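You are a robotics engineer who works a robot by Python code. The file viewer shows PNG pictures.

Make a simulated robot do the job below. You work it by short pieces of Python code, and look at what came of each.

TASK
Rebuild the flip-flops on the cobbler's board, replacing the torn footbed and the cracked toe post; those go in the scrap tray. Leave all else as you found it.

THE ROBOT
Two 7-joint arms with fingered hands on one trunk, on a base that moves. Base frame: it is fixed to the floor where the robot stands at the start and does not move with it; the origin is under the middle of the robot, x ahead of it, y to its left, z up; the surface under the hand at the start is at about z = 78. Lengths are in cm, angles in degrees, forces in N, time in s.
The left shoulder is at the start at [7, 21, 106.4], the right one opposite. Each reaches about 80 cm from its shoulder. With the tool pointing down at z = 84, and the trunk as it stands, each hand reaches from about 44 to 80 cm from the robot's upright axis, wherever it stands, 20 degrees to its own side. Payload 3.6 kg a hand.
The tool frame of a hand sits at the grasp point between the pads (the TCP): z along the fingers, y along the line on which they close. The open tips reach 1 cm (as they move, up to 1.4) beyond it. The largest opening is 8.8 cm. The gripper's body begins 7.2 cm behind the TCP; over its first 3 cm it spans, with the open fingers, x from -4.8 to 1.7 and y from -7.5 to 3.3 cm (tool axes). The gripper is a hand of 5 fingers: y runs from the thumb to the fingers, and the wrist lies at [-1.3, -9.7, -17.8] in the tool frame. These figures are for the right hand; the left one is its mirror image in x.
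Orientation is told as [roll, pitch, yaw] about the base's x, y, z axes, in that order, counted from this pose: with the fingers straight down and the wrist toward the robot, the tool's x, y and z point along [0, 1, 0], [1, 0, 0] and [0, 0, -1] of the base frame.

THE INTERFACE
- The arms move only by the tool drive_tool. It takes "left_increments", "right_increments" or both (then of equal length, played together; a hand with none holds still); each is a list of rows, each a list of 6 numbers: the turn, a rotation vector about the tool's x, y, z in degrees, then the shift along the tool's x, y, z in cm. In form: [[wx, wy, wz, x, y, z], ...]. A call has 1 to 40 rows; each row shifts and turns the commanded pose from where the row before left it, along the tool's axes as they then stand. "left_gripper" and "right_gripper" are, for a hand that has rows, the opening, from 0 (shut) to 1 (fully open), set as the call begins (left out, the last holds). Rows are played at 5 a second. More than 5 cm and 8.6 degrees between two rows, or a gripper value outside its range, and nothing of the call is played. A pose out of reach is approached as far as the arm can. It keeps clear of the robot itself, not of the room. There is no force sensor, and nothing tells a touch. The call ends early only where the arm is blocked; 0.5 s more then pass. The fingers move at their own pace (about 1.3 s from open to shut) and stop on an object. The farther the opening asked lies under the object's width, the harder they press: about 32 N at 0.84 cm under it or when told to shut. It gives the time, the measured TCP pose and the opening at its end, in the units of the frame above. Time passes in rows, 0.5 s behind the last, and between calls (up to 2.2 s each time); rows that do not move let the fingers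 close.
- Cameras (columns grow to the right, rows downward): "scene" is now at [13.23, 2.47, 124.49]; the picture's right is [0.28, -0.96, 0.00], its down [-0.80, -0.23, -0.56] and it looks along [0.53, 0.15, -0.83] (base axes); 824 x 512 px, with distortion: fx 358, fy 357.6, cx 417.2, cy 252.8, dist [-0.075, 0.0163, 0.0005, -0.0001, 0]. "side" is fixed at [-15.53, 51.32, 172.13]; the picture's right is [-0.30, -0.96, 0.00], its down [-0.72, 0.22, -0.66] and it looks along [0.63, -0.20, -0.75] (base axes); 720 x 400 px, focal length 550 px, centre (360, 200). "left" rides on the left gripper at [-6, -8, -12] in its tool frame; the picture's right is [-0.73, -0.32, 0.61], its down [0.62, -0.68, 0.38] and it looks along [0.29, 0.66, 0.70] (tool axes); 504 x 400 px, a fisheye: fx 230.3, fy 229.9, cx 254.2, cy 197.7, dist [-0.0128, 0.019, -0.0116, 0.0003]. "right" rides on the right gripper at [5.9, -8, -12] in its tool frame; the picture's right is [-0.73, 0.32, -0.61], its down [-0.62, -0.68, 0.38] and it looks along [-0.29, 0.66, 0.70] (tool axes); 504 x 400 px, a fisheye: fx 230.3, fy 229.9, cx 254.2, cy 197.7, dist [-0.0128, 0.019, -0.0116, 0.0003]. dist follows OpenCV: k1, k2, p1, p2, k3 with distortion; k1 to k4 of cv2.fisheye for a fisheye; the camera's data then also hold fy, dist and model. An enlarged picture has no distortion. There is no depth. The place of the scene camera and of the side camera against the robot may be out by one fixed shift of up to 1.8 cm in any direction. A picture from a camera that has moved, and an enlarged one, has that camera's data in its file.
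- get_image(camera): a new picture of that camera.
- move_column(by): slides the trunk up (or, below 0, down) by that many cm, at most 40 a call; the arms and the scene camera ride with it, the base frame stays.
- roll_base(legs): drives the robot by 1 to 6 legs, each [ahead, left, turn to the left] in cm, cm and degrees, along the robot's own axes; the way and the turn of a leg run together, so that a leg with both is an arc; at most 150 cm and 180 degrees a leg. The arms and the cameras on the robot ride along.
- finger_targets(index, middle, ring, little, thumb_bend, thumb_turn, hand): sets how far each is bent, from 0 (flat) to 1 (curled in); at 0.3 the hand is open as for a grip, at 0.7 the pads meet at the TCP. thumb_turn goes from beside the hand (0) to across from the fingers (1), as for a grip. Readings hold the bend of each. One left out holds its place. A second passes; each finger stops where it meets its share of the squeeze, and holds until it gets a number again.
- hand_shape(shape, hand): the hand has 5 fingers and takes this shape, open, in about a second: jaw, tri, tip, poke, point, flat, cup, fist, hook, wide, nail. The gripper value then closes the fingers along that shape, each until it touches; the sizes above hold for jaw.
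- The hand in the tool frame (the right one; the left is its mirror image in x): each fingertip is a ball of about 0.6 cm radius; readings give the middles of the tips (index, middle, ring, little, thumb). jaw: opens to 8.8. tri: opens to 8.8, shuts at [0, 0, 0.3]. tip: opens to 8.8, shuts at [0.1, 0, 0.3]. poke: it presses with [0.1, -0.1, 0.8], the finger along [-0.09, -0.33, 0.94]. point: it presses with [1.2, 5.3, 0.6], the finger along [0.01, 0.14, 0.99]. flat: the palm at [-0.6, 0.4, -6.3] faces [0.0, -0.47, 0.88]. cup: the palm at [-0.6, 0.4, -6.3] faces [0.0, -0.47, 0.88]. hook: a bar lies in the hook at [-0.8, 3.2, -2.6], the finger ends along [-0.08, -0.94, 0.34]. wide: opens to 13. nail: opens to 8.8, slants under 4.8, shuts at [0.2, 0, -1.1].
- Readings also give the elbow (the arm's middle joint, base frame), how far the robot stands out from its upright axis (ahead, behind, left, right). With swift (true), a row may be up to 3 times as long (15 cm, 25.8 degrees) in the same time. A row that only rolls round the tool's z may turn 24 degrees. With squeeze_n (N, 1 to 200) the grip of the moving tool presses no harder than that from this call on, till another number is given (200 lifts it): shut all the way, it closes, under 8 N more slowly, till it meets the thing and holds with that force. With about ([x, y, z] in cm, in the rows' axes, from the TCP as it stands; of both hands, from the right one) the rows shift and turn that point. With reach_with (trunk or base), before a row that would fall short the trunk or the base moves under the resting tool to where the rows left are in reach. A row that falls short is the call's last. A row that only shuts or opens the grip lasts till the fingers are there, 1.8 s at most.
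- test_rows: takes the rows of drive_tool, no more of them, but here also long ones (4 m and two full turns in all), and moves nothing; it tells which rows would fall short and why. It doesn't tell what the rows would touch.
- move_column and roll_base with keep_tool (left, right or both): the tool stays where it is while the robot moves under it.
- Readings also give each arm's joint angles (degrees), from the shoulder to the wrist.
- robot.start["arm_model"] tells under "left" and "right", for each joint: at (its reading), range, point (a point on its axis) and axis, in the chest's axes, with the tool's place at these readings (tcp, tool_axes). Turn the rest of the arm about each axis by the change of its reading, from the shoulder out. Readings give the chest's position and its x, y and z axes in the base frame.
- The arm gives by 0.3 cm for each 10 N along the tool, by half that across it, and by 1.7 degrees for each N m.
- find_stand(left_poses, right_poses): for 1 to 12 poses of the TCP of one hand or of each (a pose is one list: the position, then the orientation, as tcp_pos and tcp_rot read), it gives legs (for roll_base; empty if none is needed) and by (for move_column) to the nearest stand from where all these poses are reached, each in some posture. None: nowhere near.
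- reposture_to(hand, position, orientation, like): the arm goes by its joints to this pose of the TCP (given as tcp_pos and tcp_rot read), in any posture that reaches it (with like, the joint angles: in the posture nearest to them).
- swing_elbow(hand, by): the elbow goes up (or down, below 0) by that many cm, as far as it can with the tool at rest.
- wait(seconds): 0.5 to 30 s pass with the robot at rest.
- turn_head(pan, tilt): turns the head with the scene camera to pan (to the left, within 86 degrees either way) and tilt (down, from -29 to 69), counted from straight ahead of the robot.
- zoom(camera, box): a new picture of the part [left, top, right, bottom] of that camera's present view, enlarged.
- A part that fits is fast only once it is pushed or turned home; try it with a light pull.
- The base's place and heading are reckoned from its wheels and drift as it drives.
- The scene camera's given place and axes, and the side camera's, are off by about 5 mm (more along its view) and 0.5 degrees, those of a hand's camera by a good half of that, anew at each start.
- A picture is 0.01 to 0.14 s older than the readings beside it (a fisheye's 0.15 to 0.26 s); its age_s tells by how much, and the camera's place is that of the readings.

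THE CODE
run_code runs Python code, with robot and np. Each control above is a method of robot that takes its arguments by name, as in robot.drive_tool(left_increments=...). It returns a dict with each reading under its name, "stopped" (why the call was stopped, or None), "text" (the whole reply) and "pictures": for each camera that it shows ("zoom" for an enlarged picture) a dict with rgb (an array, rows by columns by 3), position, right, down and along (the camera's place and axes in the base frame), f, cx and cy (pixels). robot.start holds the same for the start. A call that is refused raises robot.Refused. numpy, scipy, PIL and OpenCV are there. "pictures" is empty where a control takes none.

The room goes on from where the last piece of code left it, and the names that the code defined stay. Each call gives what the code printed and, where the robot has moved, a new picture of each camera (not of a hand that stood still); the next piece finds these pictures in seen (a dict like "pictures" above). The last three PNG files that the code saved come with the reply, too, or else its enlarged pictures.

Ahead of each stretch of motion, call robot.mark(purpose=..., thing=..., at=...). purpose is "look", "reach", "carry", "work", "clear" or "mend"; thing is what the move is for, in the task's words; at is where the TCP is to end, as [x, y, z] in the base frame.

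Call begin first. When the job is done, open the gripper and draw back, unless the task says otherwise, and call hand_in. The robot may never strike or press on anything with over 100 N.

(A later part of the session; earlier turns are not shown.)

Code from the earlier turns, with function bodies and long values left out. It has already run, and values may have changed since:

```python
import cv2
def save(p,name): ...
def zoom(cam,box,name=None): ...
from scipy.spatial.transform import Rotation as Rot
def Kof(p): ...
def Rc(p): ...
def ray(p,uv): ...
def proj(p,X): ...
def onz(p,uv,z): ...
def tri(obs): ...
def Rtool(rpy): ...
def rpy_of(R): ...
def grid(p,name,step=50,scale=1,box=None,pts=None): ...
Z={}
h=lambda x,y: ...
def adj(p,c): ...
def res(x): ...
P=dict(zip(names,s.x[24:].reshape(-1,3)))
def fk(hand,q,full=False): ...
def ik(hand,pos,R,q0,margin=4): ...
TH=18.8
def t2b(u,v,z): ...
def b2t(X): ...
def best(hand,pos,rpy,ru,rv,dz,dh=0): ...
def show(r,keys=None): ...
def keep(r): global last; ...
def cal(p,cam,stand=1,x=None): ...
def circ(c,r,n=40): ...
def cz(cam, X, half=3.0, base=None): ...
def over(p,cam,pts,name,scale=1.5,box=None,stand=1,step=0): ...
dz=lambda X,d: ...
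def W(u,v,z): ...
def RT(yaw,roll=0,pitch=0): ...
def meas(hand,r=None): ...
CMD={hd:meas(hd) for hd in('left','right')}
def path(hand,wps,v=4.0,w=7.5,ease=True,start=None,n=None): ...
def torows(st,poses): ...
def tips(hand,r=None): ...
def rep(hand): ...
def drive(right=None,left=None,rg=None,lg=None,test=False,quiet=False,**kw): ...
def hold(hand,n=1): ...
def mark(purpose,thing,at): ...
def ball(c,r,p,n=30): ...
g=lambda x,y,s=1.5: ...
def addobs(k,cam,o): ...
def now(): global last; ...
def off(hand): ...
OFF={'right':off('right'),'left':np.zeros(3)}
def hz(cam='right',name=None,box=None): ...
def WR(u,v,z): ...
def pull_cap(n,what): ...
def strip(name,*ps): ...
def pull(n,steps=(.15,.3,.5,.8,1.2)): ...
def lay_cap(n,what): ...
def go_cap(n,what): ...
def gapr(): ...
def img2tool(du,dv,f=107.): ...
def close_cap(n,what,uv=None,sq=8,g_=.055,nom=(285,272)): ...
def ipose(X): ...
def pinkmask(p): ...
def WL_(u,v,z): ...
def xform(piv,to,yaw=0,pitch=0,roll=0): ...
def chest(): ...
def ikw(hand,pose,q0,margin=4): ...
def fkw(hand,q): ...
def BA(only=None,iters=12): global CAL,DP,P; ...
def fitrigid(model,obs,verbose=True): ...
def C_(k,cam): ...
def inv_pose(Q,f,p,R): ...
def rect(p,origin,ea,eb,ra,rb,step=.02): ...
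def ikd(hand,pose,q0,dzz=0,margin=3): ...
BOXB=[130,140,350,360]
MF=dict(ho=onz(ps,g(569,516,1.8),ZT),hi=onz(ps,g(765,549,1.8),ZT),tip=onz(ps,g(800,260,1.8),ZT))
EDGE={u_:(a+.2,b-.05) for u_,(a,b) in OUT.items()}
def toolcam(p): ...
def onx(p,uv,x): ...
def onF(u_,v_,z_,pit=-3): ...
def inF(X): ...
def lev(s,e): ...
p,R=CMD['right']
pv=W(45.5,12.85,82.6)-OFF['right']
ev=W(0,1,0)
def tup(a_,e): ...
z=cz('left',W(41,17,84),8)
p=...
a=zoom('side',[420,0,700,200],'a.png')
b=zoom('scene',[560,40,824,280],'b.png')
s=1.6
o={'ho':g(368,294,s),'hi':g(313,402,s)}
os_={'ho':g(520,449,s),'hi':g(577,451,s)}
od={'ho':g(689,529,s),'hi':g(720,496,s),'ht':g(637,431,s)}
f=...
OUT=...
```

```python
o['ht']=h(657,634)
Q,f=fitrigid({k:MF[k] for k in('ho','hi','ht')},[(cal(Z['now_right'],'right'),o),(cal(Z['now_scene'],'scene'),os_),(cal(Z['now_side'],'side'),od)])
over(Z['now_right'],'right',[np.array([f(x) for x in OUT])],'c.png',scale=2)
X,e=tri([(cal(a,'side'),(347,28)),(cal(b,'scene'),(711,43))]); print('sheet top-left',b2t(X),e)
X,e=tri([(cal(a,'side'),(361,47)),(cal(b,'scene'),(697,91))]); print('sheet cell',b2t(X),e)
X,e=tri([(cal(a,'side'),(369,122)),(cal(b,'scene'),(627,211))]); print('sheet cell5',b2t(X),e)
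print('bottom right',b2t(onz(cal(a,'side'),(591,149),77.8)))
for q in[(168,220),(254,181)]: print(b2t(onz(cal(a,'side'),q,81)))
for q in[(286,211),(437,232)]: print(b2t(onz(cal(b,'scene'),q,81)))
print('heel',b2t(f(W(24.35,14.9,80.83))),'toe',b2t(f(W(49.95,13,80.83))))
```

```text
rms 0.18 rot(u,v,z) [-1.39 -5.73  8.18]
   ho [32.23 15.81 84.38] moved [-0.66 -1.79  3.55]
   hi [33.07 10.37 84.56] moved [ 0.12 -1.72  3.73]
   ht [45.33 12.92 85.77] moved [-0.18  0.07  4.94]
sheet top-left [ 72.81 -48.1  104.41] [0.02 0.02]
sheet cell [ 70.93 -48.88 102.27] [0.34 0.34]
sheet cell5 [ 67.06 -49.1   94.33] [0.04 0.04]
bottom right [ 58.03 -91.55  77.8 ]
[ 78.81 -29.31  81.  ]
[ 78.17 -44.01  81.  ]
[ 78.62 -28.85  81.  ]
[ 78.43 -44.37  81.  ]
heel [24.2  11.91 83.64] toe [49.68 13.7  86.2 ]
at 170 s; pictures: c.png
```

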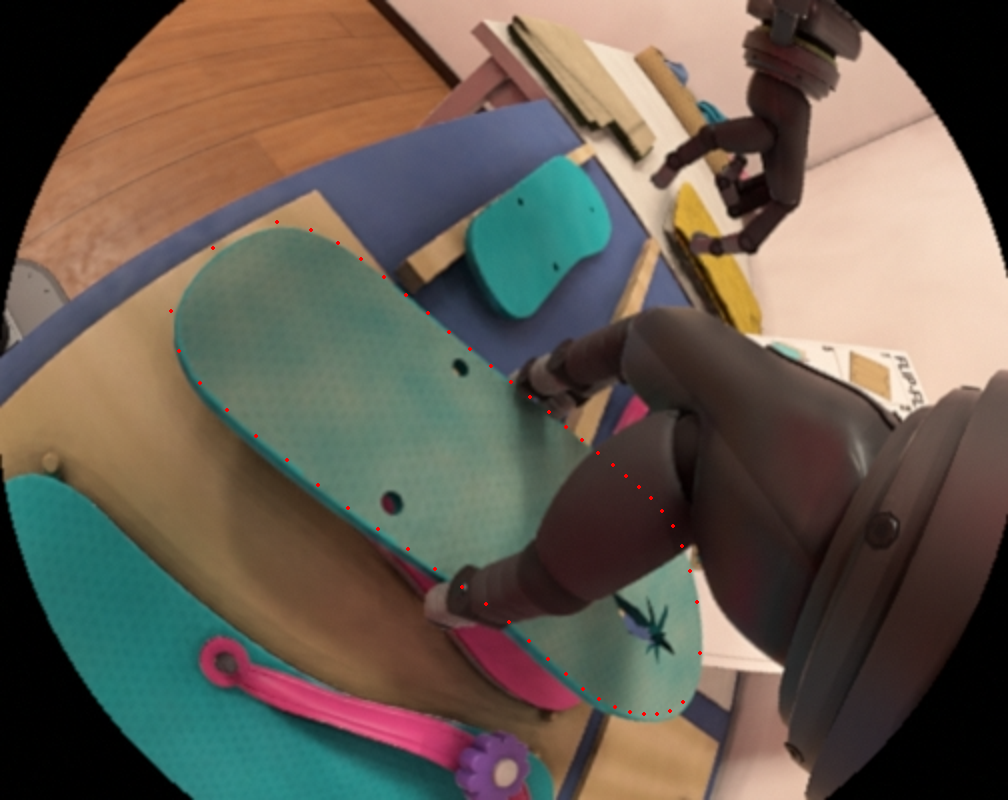

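```python
pm,Rm=meas('right'); pc_,Rc0=CMD['right']; piv=b2t(pm); print(piv)
FBnow=np.array([f(x) for x in OUT])
def trayp(u,v,z,yaw,pitch,roll=0):
    T=xform(piv,(u,v,z),yaw,pitch,roll); return T(pc_,Rc0),np.array([b2t(T(x,Rc0)[0]) for x in FBnow])
for (u,v,z,yaw,pitch,roll) in [(63.3,-35.9,80.3,-11,-6,0),(63.3,-35.9,80.3,-14,-6,0),(63.3,-35.9,80.3,-14,-8,0),(63.3,-35.9,80.,-14,-8,-6),(63.3,-35.9,80.,-14,-5,-8),(63.3,-35.9,80.,-14,-5,8)]:
    ps,fb=trayp(u,v,z,yaw,pitch,roll); print((u,v,z,yaw,pitch,roll),fb.min(0),fb.max(0))
    t=robot.test_rows(right_increments=torows(CMD['right'],[(dz(pc_,4),Rc0),(dz(ps[0],8),ps[1]),ps])); print('   ',t['text'][:420])
```

```text
[35.89 13.3  84.75]
(63.3, -35.9, 80.3, -11, -6, 0) [ 51.74 -41.65  77.97] [ 76.69 -31.63  83.18]
    every row is in reach
right fingertips at the last pose, as now bent (base frame): [[69.9, -9.5, 79.7], [71.3, -9.1, 80.2], [72.4, -13.7, 86.2], [73.3, -13.7, 86.8], [72.7, -17.7, 80.1]]
(63.3, -35.9, 80.3, -14, -6, 0) [ 51.79 -42.11  77.97] [ 76.55 -31.25  83.18]
    every row is in reach
right fingertips at the last pose, as now bent (base frame): [[70.1, -9.4, 79.7], [71.5, -9.1, 80.2], [72.4, -13.7, 86.2], [73.3, -13.8, 86.8], [72.4, -17.8, 80.1]]
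(63.3, -35.9, 80.3, -14, -8, 0) [ 51.88 -42.09  77.57] [ 76.45 -31.26  83.65]
    every row is in reach
right fingertips at the last pose, as now bent (base frame): [[70.1, -9.4, 79.7], [71.5, -9.1, 80.2], [72.2, -13.8, 86.2], [73.1, -13.8, 86.9], [72.5, -17.8, 80.2]]
(63.3, -35.9, 80.0, -14, -8, -6) [ 51.83 -41.94  77.19] [ 76.49 -31.37  83.5 ]
    every row is in reach
right fingertips at the last pose, as now bent (base frame): [[70.2, -9.5, 78.9], [71.6, -9.2, 79.4], [72.1, -13.2, 85.9], [73.0, -13.2, 86.6], [72.4, -17.8, 80.3]]
(63.3, -35.9, 80.0, -14, -5, -8) [ 51.71 -41.92  77.74] [ 76.65 -31.39  82.9 ]
    every row is in reach
right fingertips at the last pose, as now bent (base frame): [[70.2, -9.5, 78.8], [71.6, -9.2, 79.2], [72.4, -13.0, 85.8], [73.3, -12.9, 86.5], [72.4, -17.8, 80.4]]
(63.3, -35.9, 80.0, -14, -5, 8) [ 51.81 -42.26  77.59] [ 76.55 -31.14  82.73]
    right hand would fall short: row 3 (row 3: the arm is stretched; short by 1.7 cm and 0.0 degrees; the last pose is in reach with the trunk moved by -5.0 cm; with reach_with the robot looks for a place from which the rows are in reach)
right fingertips at the last pose, as now bent (base frame): [[70.0, -9.4, 80.0], [71.4, -9.1, 80.5], [72.6, -14.5, 85.8], [73.5, -14.6, 86.4], [72.5, -17.7, 79.3]]
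at 170 s; pictures: scene, side
```

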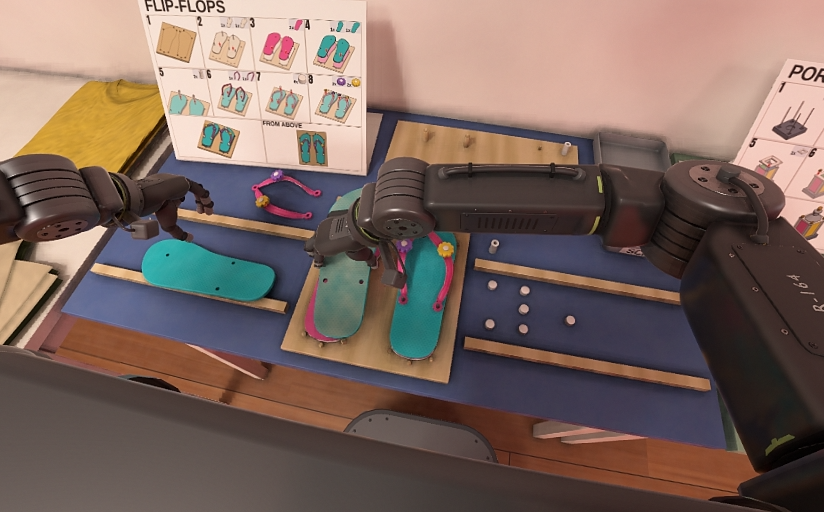

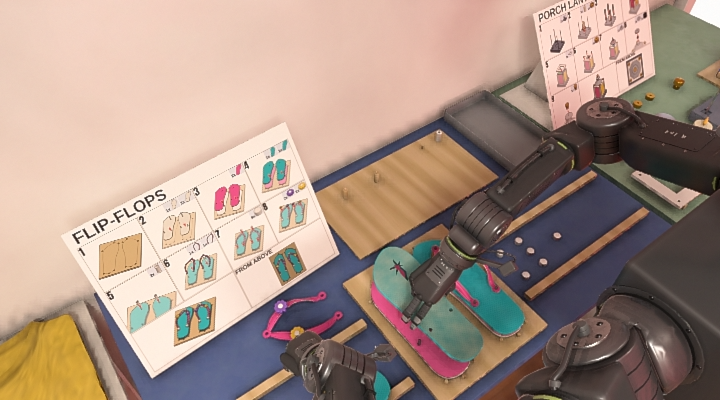

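```python
for (u,v,z,yaw,pitch,roll) in [(63.3,-35.9,80.,-12,-2,-6),(63.3,-35.9,80.,-12,-3,-6),(63.3,-35.9,80.,-12,-4,-6),(63.3,-35.9,80.,-12,0,-8)]:
    ps,fb=trayp(u,v,z,yaw,pitch,roll); print((u,v,z,yaw,pitch,roll),fb.min(0),fb.max(0))
    t=robot.test_rows(right_increments=torows(CMD['right'],[(dz(pc_,4),Rc0),(dz(ps[0],8),ps[1]),ps])); print('   ',t['text'][:150])
w=[trayp(36.1,13.1,88.6,-1,0)[0],trayp(41,5,90,-4,-1,-1)[0],trayp(58,-28,88.5,-11,-3,-5)[0],trayp(63.2,-35.9,84.0,-12,-3.5,-6)[0]]
pp=path('right',w,v=2.6)
t=drive(right=pp,test=True)
if 'every row' in t['text']:
    mark('carry','torn footbed',W(63.3,-35.9,80))
    drive(right=pp)
```

```text
(63.3, -35.9, 80.0, -12, -2, -6) [ 51.59 -41.68  78.37] [ 76.84 -31.59  82.14]
    right hand would fall short: row 3 (row 3: the arm is stretched; short by 0.7 cm and 0.0 degrees; the last pose is in reach with the trunk moved by -5
(63.3, -35.9, 80.0, -12, -3, -6) [ 51.62 -41.68  78.17] [ 76.81 -31.6   82.37]
    every row is in reach
right fingertips at the last pose, as now bent (base frame): [[69.9, -9.6, 79.0], [71.4, -9.2, 79.3], [72.6, -13.1, 85.8], [73.5
(63.3, -35.9, 80.0, -12, -4, -6) [ 51.65 -41.67  77.97] [ 76.77 -31.6   82.59]
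    every row is in reach
right fingertips at the last pose, as now bent (base frame): [[70.0, -9.5, 79.0], [71.4, -9.2, 79.4], [72.5, -13.1, 85.8], [73.4
(63.3, -35.9, 80.0, -12, 0, -8) [ 51.55 -41.64  78.69] [ 76.91 -31.62  81.78]
    right hand would fall short: row 3 (row 3: the arm is stretched; short by 2.0 cm and 0.0 degrees; the last pose is in reach with the trunk moved by -5
every row is in reach
right fingertips at the last pose, as now bent (base frame): [[69.9, -9.6, 83.0], [71.3, -9.2, 83.4], [72.5, -13.1, 89.8], [73.4, -13.1, 90.4], [72.5, -17.8, 84.2]]
right at [ 63.16 -36.12  84.04] err [-0.38 -0.23  0.18] rot err [0.12 0.14 0.2 ] w 7.75 q [72.3, 36.5, -79.1, 35.1, 113.5, -69.6, -98.3]
   tips [[0.77, 4.43, 0.41], [-0.73, 4.5, 0.28], [-2.1, -0.33, -5.53], [-3.1, -0.5, -5.86], [-0.1, -4.25, 0.32]] bend [0.33, 0.35, 1.0, 1.0, 0.41, 0.99]
at 176 s; pictures: scene, right, side
```

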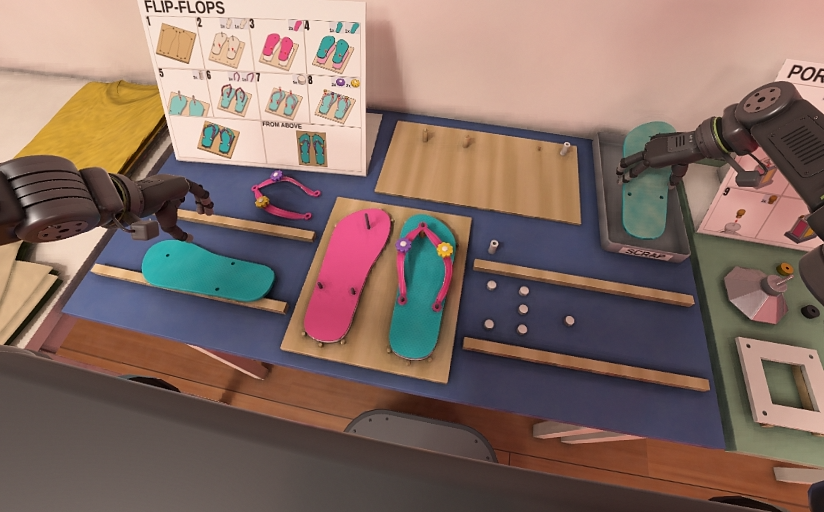

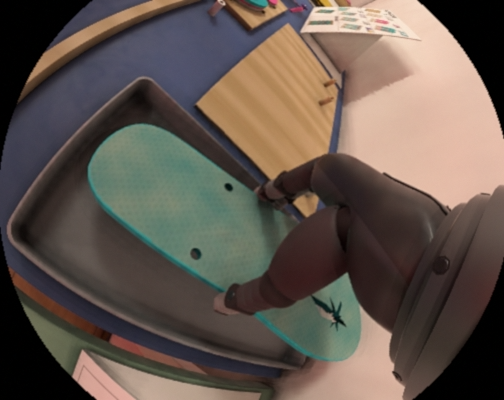

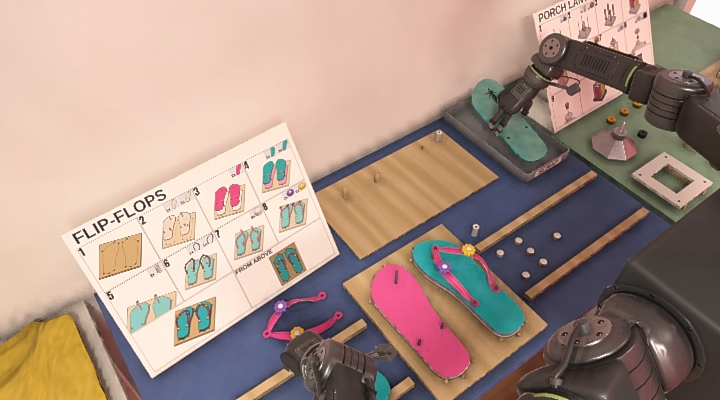

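```python
pr=seen['right']; a=zoom('scene',[560,100,760,280],'a.png')
pm2,Rm2=meas('right'); FB=(FBnow-pm)@Rm@Rm2.T+pm2
for q in[(143,77),(8,232),(306,366)]: print(b2t(onz(cal(pr,'right'),q,81)))
rim=np.array([W(u,v,81) for u in np.arange(50.3,79,1) for v in(-29.2,-44)]+[W(u,v,81) for u in(50.3,79) for v in np.arange(-44,-29,1)])
over(pr,'right',[FB,rim],'c.png',scale=2); over(a,'scene',[FB,rim],'a.png',scale=1)
fb=np.array([b2t(x) for x in FB]); print(fb.min(0),fb.max(0)); print([b2t(x) for x in tips('right')])
```

```text
[ 50.31 -29.41  81.  ]
[ 50.4  -43.44  81.  ]
[ 79.65 -43.29  81.  ]
[ 51.48 -41.83  82.15] [ 76.68 -31.87  86.47]
[array([ 62.95, -31.73,  82.99]), array([ 64.4 , -31.78,  83.38]), array([ 64.28, -35.9 ,  89.85]), array([ 65.19, -36.11,  90.37]), array([ 62.85, -40.37,  84.23])]
at 176 s; pictures: c.png, a.png
```

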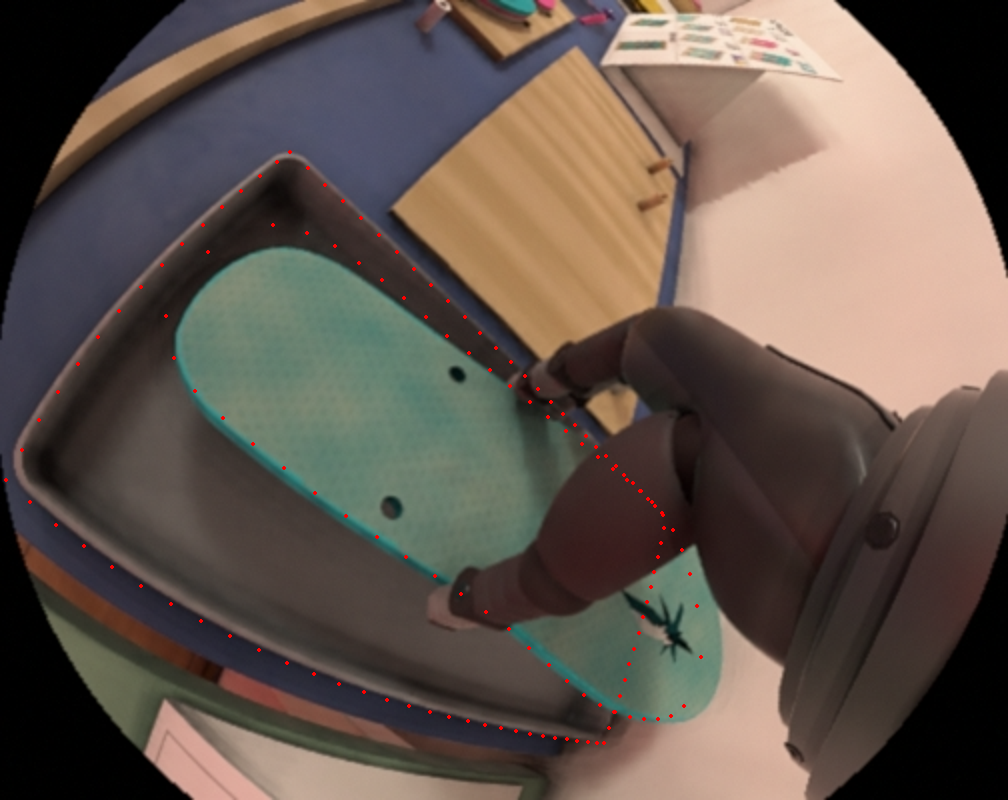

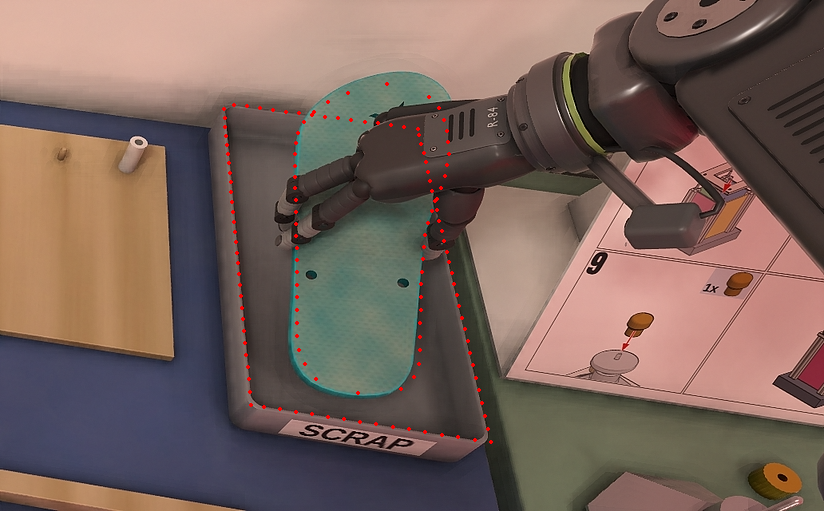

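```python
pp=path('right',[trayp(63.45,-35.9,81.2,-12,-3.5,-6)[0]],v=1.6)+[trayp(63.45,-35.9,z_,-12,-3.5,-6)[0] for z_ in(80.6,80.2,80.0)]
t=drive(right=pp,test=True)
if 'every row' in t['text']:
    drive(right=pp)
    mark('clear','torn footbed',W(63,-35.9,80))
    drive(right=hold('right',2),rg=1.0)
    a=zoom('scene',[560,100,760,280],'a.png')
```

```text
every row is in reach
right fingertips at the last pose, as now bent (base frame): [[70.2, -9.5, 79.0], [71.5, -9.1, 79.3], [72.7, -13.0, 85.8], [73.6, -13.0, 86.4], [72.8, -17.7, 80.3]]
right at [ 63.48 -35.99  80.1 ] err [-0.31 -0.1   0.24] rot err [0.24 0.23 0.19] w 7.89 q [71.3, 27.9, -84.3, 17.9, 121.4, -69.9, -108.8]
   tips [[0.77, 4.43, 0.41], [-0.68, 4.32, 0.42], [-2.1, -0.33, -5.53], [-3.1, -0.5, -5.86], [0.16, -4.25, 0.29]] bend [0.33, 0.35, 1.0, 1.0, 0.41, 0.98]
right at [ 63.51 -36.    80.08] err [-0.28 -0.11  0.22] rot err [0.12 0.14 0.2 ] w 8.07 q [71.3, 28.0, -84.3, 18.0, 121.3, -69.7, -108.8]
   tips [[0.76, 4.81, 0.31], [-0.73, 5.03, 0.27], [-2.06, -0.56, -4.67], [-3.06, -0.74, -5.17], [0.02, -4.98, 0.06]] bend [0.31, 0.3, 0.95, 0.96, 0.36, 0.97]
at 184 s; pictures: scene, right, side, a.png
```

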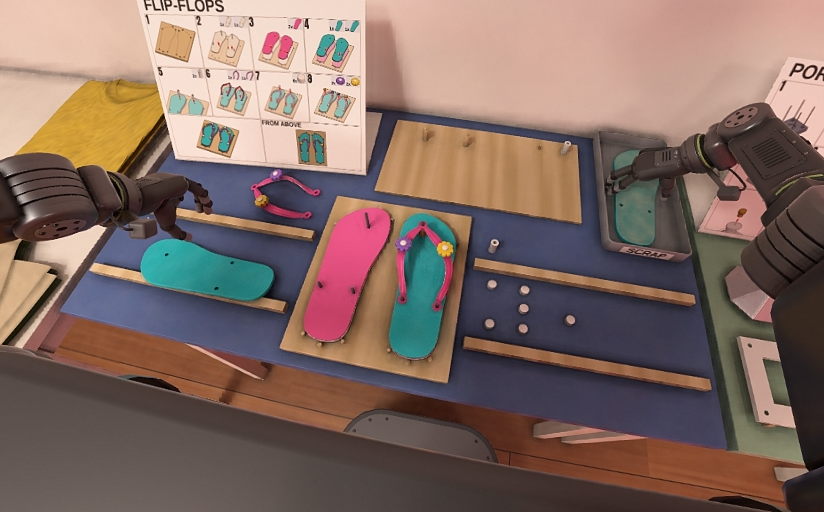

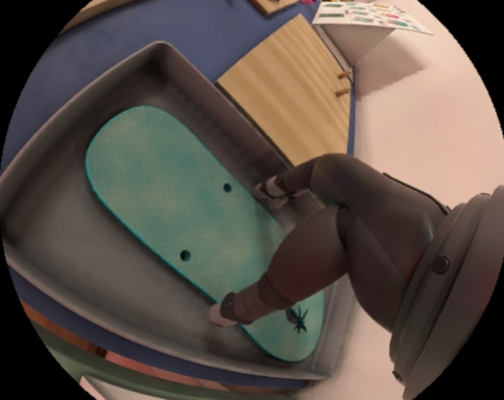

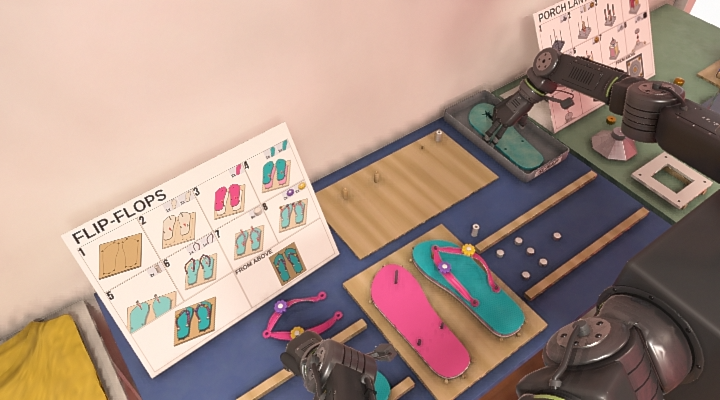

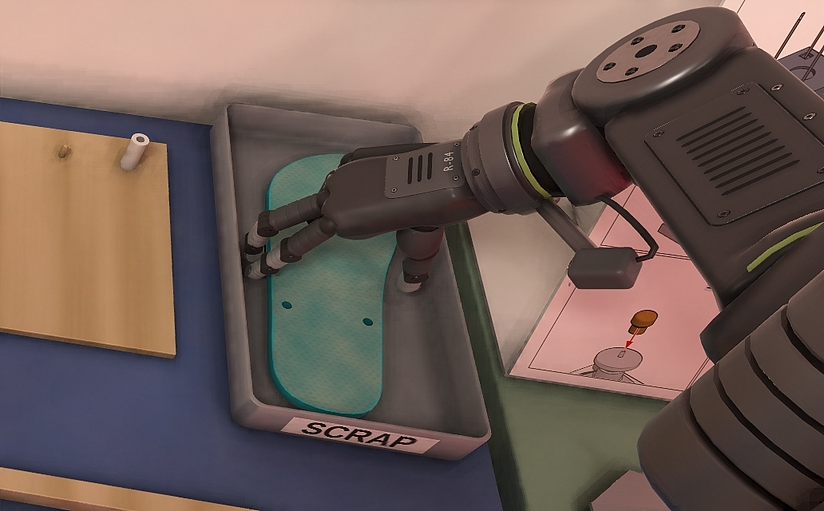

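```python
pl=robot.get_image(camera='left')['pictures']['left']; Z['l_nf']=pl; grid(pl,'a.png',step=0,scale=2)
b=zoom('scene',[120,200,300,320],'b.png'); Z['C_nf']=b
c=zoom('side',[300,300,480,400],'c.png'); Z['S_nf']=c
```

```text
at 187 s; pictures: a.png, b.png, c.png
```

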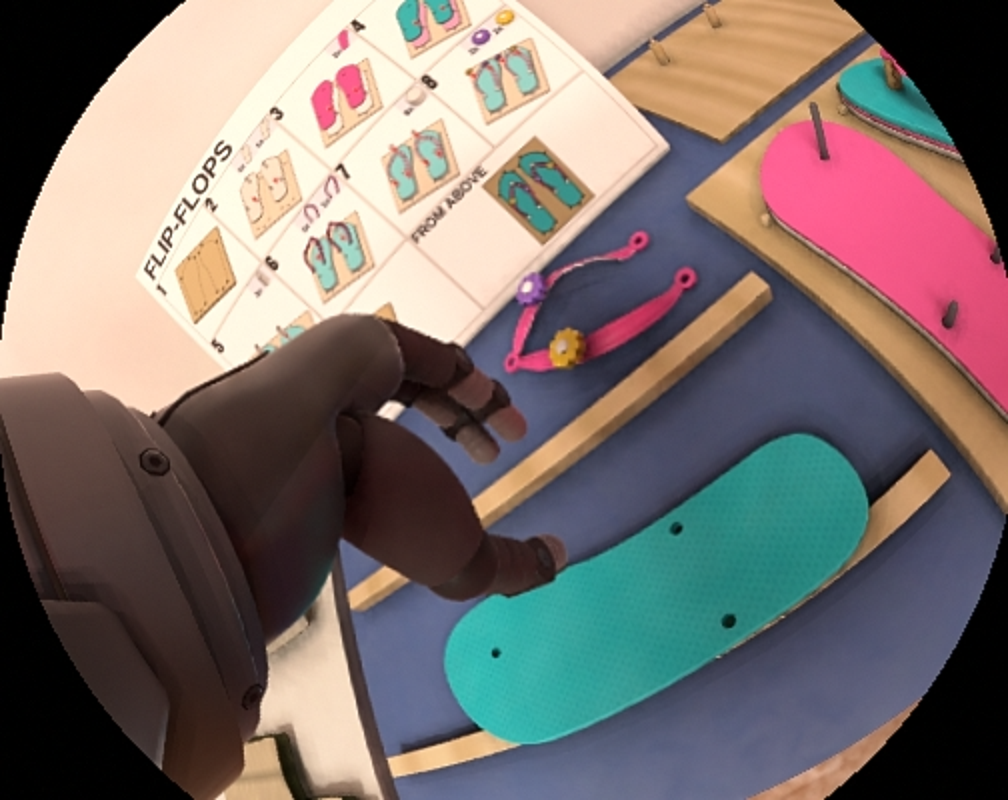

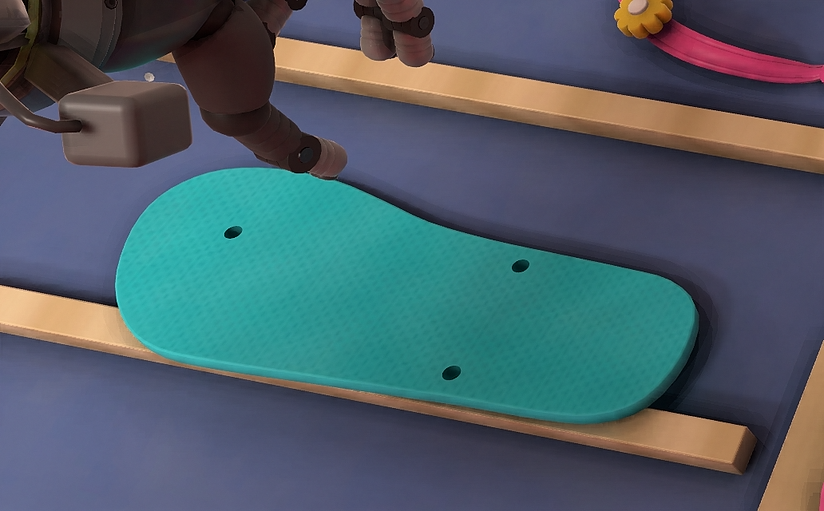

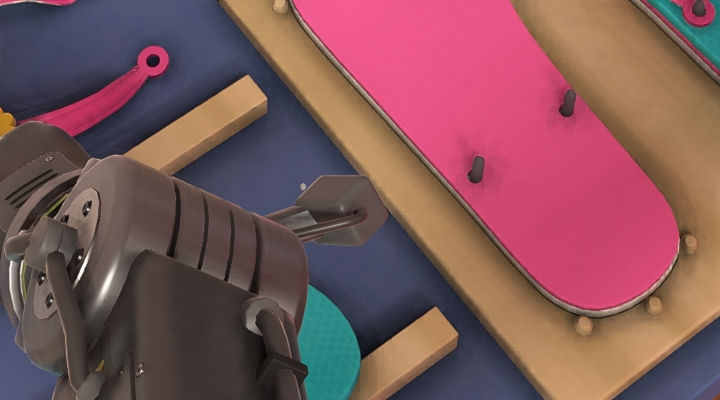

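```python
zl=zoom('left',[200,190,460,400],'z.png'); Z['l_nfz']=zl; print(zl['rgb'].shape)
def blob(p,uv,r=10,thr=None):
    im=p['rgb'].astype(float); x,y=int(round(uv[0])),int(round(uv[1])); G=im[y-r:y+r+1,x-r:x+r+1,1]
    t=thr or (np.median(np.r_[G[0],G[-1],G[:,0],G[:,-1]])*.72); m=G<t
    n,l=cv2.connectedComponents(m.astype(np.uint8)); k=np.bincount(l[m]).argmax(); yy,xx=np.nonzero(l==k)
    return (x-r+xx.mean(),y-r+yy.mean())
ol={'ho':blob(pl,h(728,621),6),'hi':blob(pl,h(676,528),6),'ht':blob(pl,h(495,653),6)}
oc={'ho':blob(b,(451,372),14),'hi':blob(b,(520,266),14),'ht':blob(b,(233,232),14)}
print(ol,oc)
for n in ol: X,e=tri([(cal(pl,'left'),ol[n]),(cal(b,'scene'),oc[n])]); print(n,b2t(X),e,b2t(P[n]))
FITX0=np.r_[Rot.from_euler('z',90,degrees=True).as_rotvec(),P['hi']-MF['hi']]
Qn,fn=fitrigid({k:MF[k] for k in('ho','hi','ht')},[(cal(pl,'left'),ol),(cal(b,'scene'),oc)]); FITX0=None
NB=np.array([fn(x) for x in OUT]); NBb=np.array([fn(dz(x,-.68)) for x in OUT])
rail=np.array([W(u,v,79.4) for u in(27.8,29.3) for v in np.arange(24,54,1.)])
over(zl,'left',[NB,rail],'a.png',scale=2); over(b,'scene',[NB,NBb,rail],'b.png',scale=1.3)
for u in(34,35,36,37,38,39): print(u,b2t(fn(W(u,EDGE[u][0],80.49))),b2t(fn(W(u,EDGE[u][1],80.49))))
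print('lowest',NBb[:,2].min(), Rot.from_matrix(Rot.from_euler('z',-TH,degrees=True).as_matrix()@Qn@Rot.from_euler('z',TH,degrees=True).as_matrix()).as_euler('ZYX',degrees=True))
```

```text
(504, 504, 3)
{'ho': (np.float64(364.0), np.float64(310.0)), 'hi': (np.float64(337.625), np.float64(263.84375)), 'ht': (np.float64(247.55555555555554), np.float64(326.1111111111111))} {'ho': (np.float64(451.0), np.float64(372.5)), 'hi': (np.float64(520.0059523809524), np.float64(265.57142857142856)), 'ht': (np.float64(232.59171597633136), np.float64(231.88757396449705))}
ho [29.17 34.45 80.12] [0.07 0.07] [29.15 34.53 80.03]
hi [34.56 34.55 79.23] [0.08 0.08] [34.56 34.64 79.09]
ht [33.95 47.78 78.59] [0.06 0.06] [33.69 47.28 79.21]
rms 0.083 rot(u,v,z) [ 8.26  7.79 90.4 ]
   ho [29.16 34.44 80.13] moved [-3.72 16.84 -0.7 ]
   hi [34.58 34.58 79.16] moved [ 1.63 22.49 -1.67]
   ht [33.7  47.12 79.37] moved [-11.82  34.27  -1.46]
34 [35.47 35.63 78.66] [28.08 35.54 79.99]
35 [35.54 36.64 78.65] [28.05 36.54 80.  ]
36 [35.6  37.64 78.64] [28.   37.54 80.01]
37 [35.71 38.64 78.62] [27.95 38.54 80.02]
38 [35.88 39.64 78.6 ] [27.91 39.54 80.03]
39 [36.16 40.64 78.55] [27.86 40.54 80.05]
lowest 78.04998816922247 [90.63 -0.35 10.21]
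at 189 s; pictures: z.png, a.png, b.png
```

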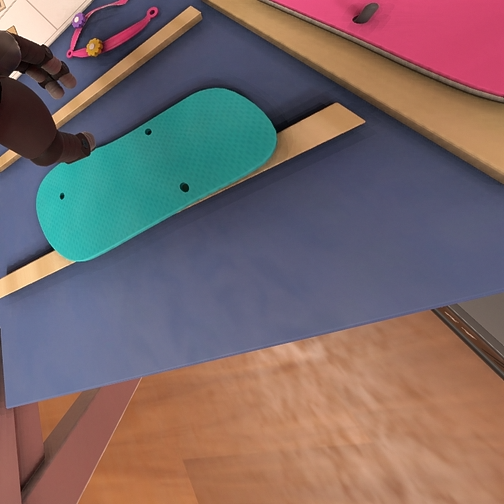

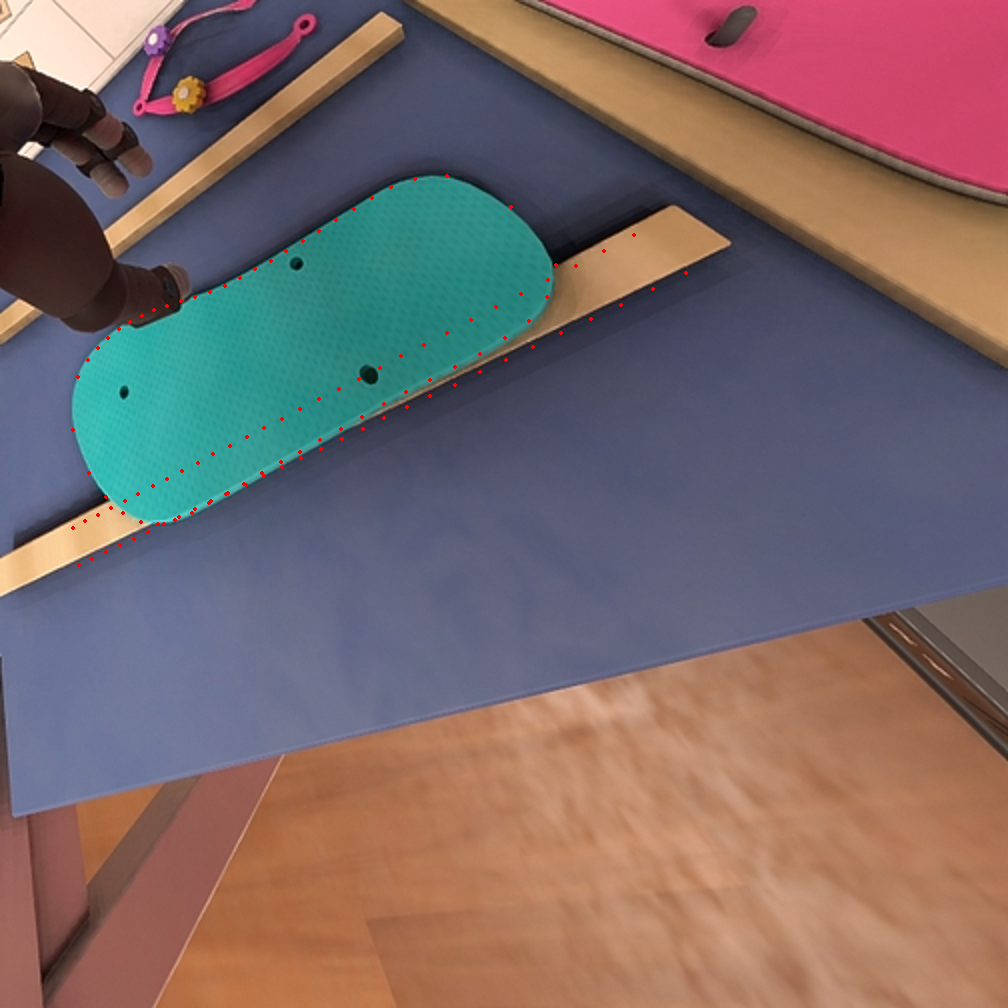

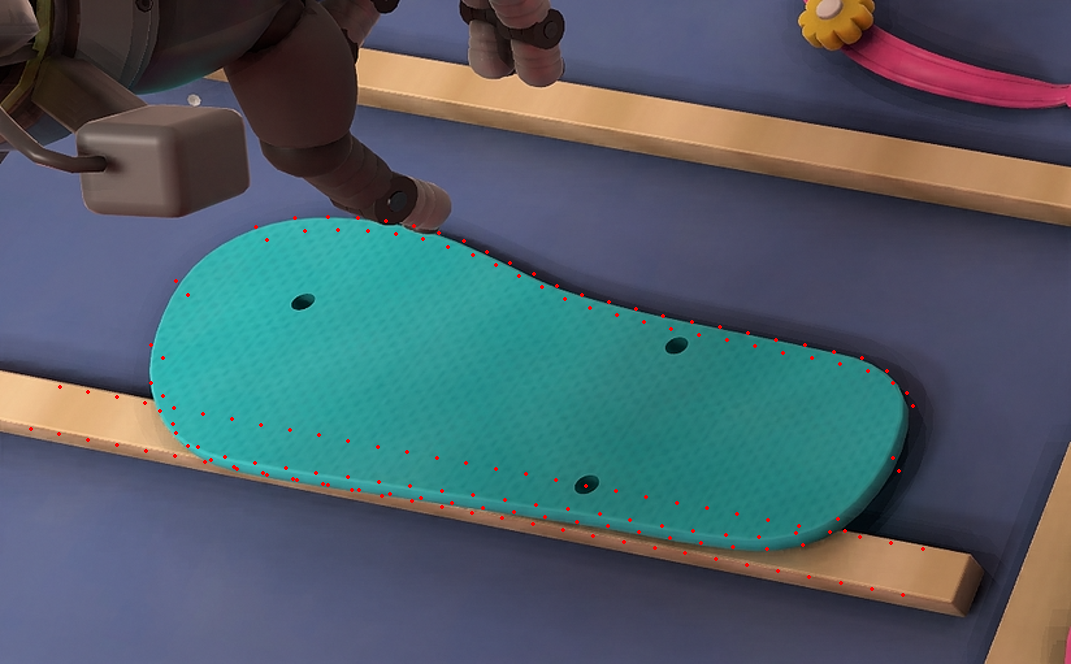

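```python
p,R=CMD['right']; c=b2t(p+OFF['right'])
pp=path('right',[(dz(p,4.5),None),(WR(60,-30,88),RT(82,-4,-7)),(WR(46.5,-9.6,88),RT(80))],v=4)
t=drive(right=pp,test=True)
if 'every row' in t['text']:
    mark('clear','torn footbed',W(46.5,-9.6,88)); drive(right=pp)
G=np.array([31.59,37.9,79.42]); RG=RT(-2,0,8.5)
app=path('left',[(WL_(31.9,37.85,83.5),RG),(WL_(31.65,37.9,80.6),RG)],v=3)+[(WL_(*G),RG)]
RP=RT(-92.6,0,0)
car=path('left',[(WL_(31.8,37.7,83),RG),(WL_(34,30,88),RT(-35,0,4)),(WL_(36.3,15.1,87),RP),(WL_(36.3,15.1,81),RP)],start=app[-1],v=3,w=7)
print(len(app),len(car)); t=drive(left=app+car,test=True)
```

```text
every row is in reach
right fingertips at the last pose, as now bent (base frame): [[45.6, 10.5, 87.7], [47.0, 10.9, 87.7], [49.2, 5.6, 92.7], [50.2, 5.7, 93.2], [47.8, 0.9, 87.9]]
right at [46.52 -9.58 88.04] err [-0.18 -0.13  0.19] rot err [ 0.1  -0.02 -0.1 ] w 8.07 q [77.6, 45.0, -93.2, 105.6, 92.9, -46.0, -24.7]
   tips [[0.76, 4.81, 0.31], [-0.73, 5.03, 0.27], [-2.06, -0.56, -4.67], [-3.06, -0.74, -5.17], [0.02, -4.98, 0.06]] bend [0.31, 0.3, 0.95, 0.96, 0.36, 0.97]
6 18
every row is in reach
left fingertips at the last pose, as now bent (base frame): [[29.5, 23.3, 80.6], [30.8, 23.7, 80.6], [31.3, 27.1, 85.5], [32.2, 27.4, 86.1], [28.7, 28.4, 80.7]]
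at 195 s; pictures: scene, right, side
```

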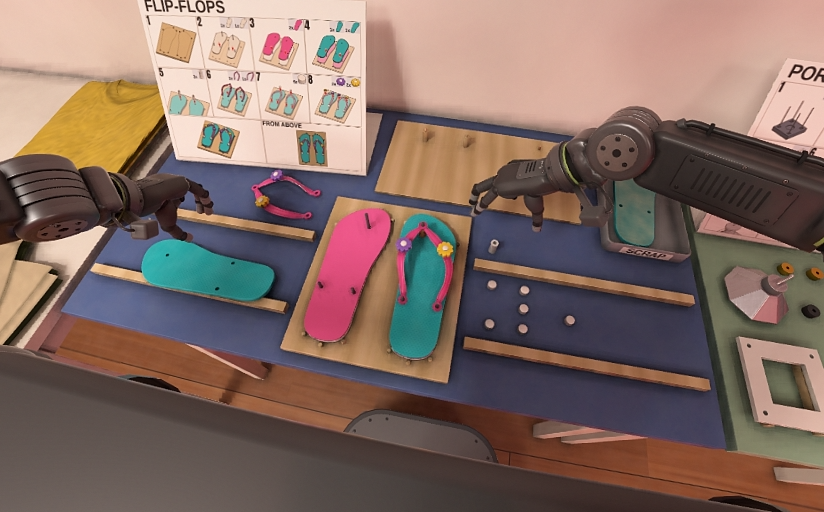

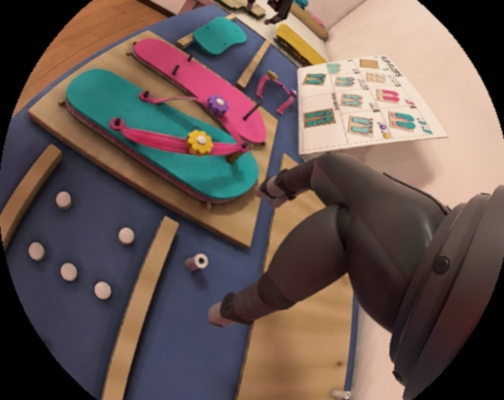

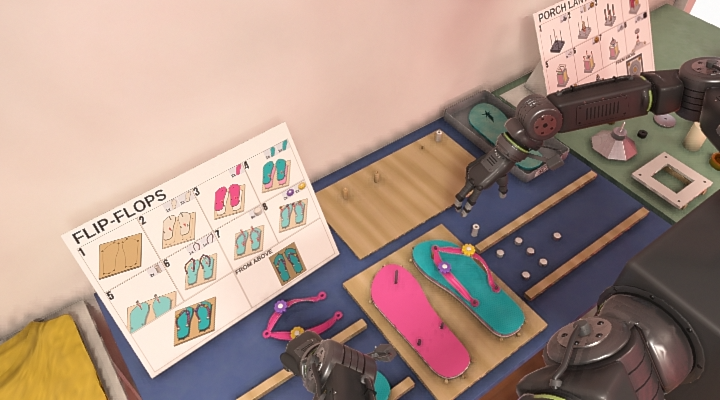

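```python
BXC=[290,190,420,320]; BXS=[370,255,480,365]; BXR=[140,30,280,130]
Z['pinC']=zoom('scene',[300,200,400,310],'a.png'); Z['pinS']=zoom('side',[375,260,475,360],'b.png'); Z['pinR']=zoom('right',[160,35,280,125],'c.png')
for k,cam,nm in(('pinC','scene','a.png'),('pinS','side','b.png'),('pinR','right','c.png')):
    pts=[P[n] for n in('pLo','pLi','pLt')]+[np.r_[P[n][:2],80.15] for n in('pLo','pLi','pLt')]
    grid(Z[k],nm,step=0,scale=2,pts=proj(cal(Z[k],cam),np.array(pts))); print(k,proj(cal(Z[k],cam),np.array(pts)).round(1).tolist())
```

```text
pinC [[268.9, 382.7], [423.8, 408.5], [487.2, 63.5], [280.1, 402.7], [431.2, 428.0], [500.5, 128.4]]
pinS [[337.7, 318.9], [429.0, 252.9], [245.3, 42.1], [334.7, 336.2], [425.0, 270.5], [241.1, 90.9]]
pinR [[164.3, 158.6], [108.2, 212.4], [426.8, 389.0], [148.7, 195.0], [93.2, 250.5], [366.6, 454.7]]
at 199 s; pictures: a.png, b.png, c.png
```

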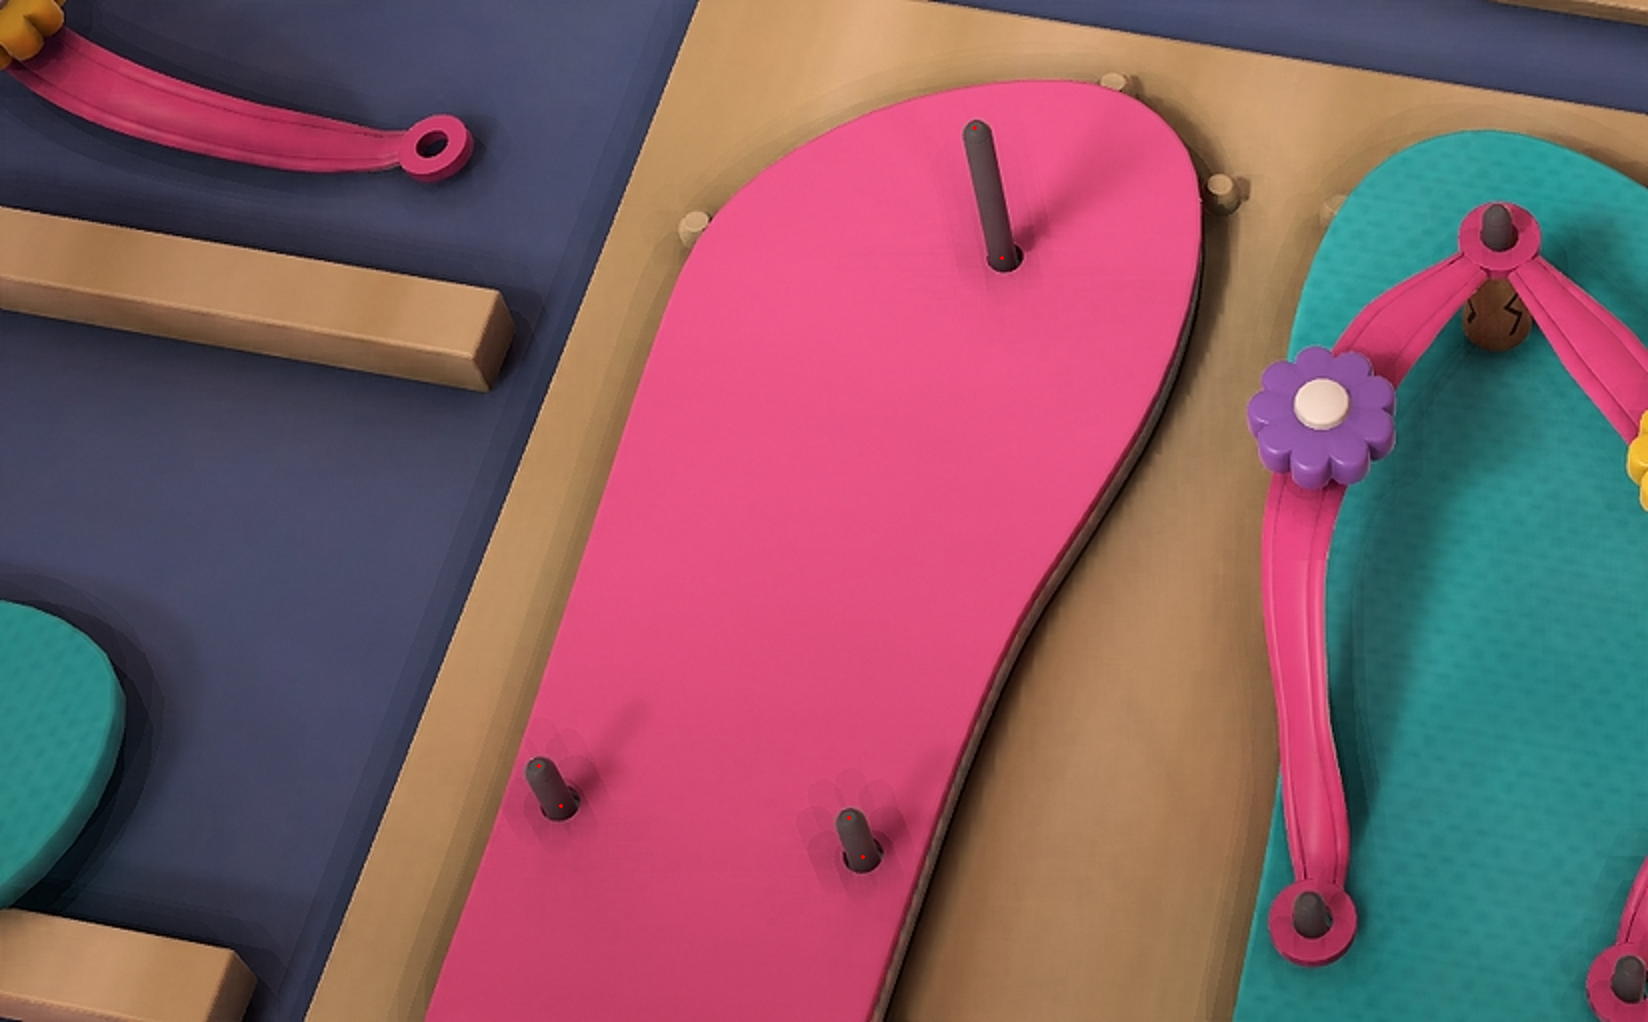

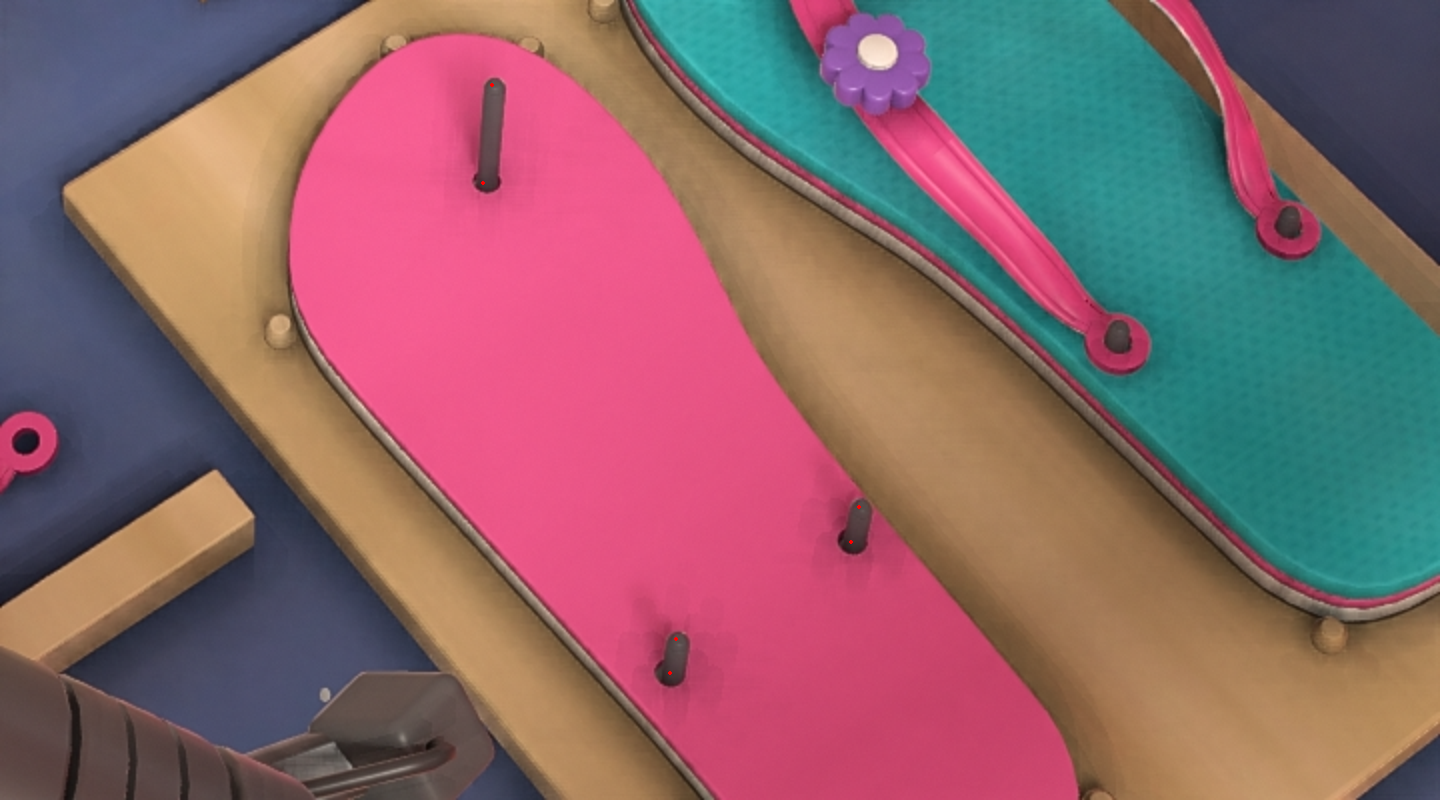

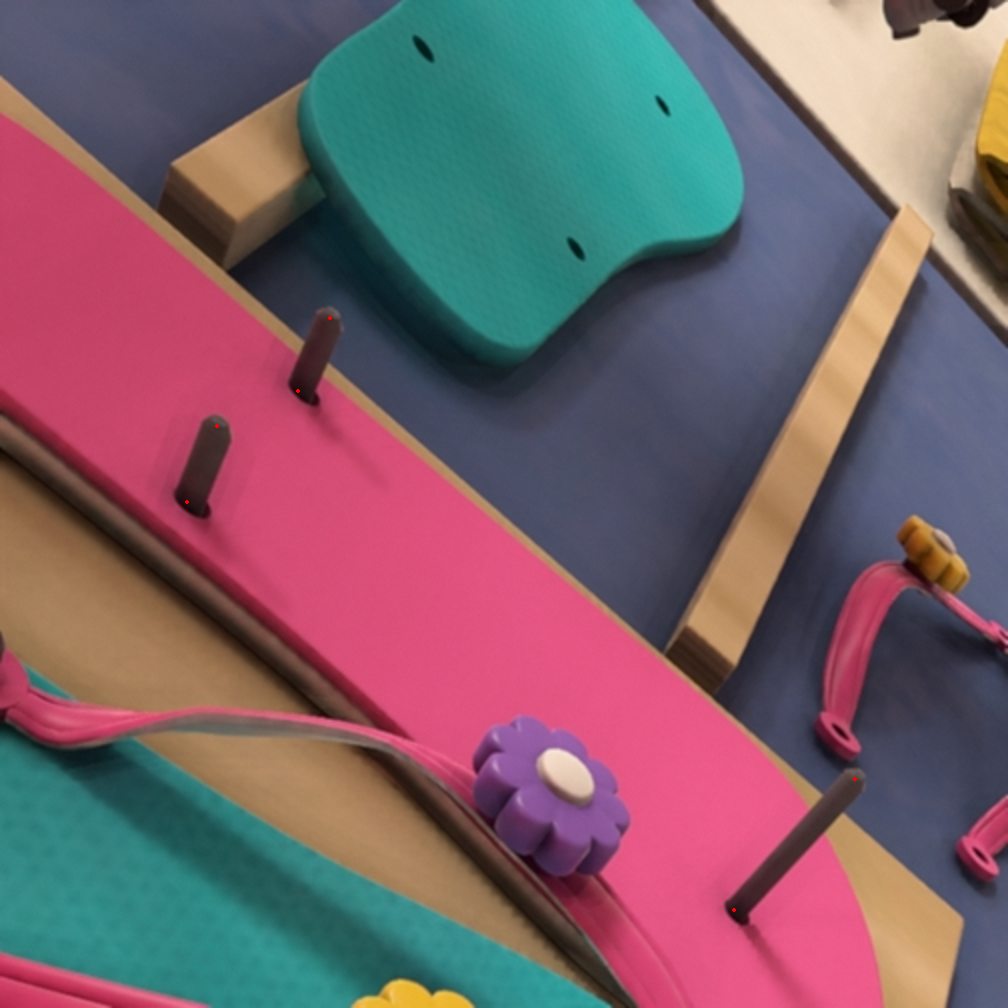

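```python
mark('reach','new footbed',W(*G))
app=path('left',[(WL_(32.3,37.75,85),RT(-1.5,0,7)),(WL_(31.7,37.9,81.3),RG)],v=2.4)+[(WL_(31.6,37.9,80.2),RG),(WL_(31.59,37.9,79.6),RG)]
drive(left=app,lg=1.0)
print([b2t(x) for x in tips('left')[[0,1,4]]])
a=zoom('left',[190,130,330,330],'a.png'); b=zoom('scene',[170,220,260,310],'b.png'); c=zoom('right',[190,5,260,65],'c.png')
```

```text
left at [31.48 37.86 79.72] err [-0.03  0.04  0.15] rot err [-0.11 -0.19 -0.06] w 8.3 q [37.9, 99.9, -83.1, 124.5, 36.5, -27.6, 56.5]
   tips [[-0.85, 4.99, 0.23], [0.7, 4.96, 0.33], [2.1, -0.53, -4.64], [3.06, -0.72, -5.18], [-0.04, -5.02, 0.13]] bend [0.3, 0.3, 0.95, 0.96, 0.33, 0.98]
[array([36.35, 36.83, 78.78]), array([36.36, 38.38, 78.67]), array([26.5 , 38.01, 80.32])]
at 203 s; pictures: scene, left, side, a.png, b.png, c.png
```

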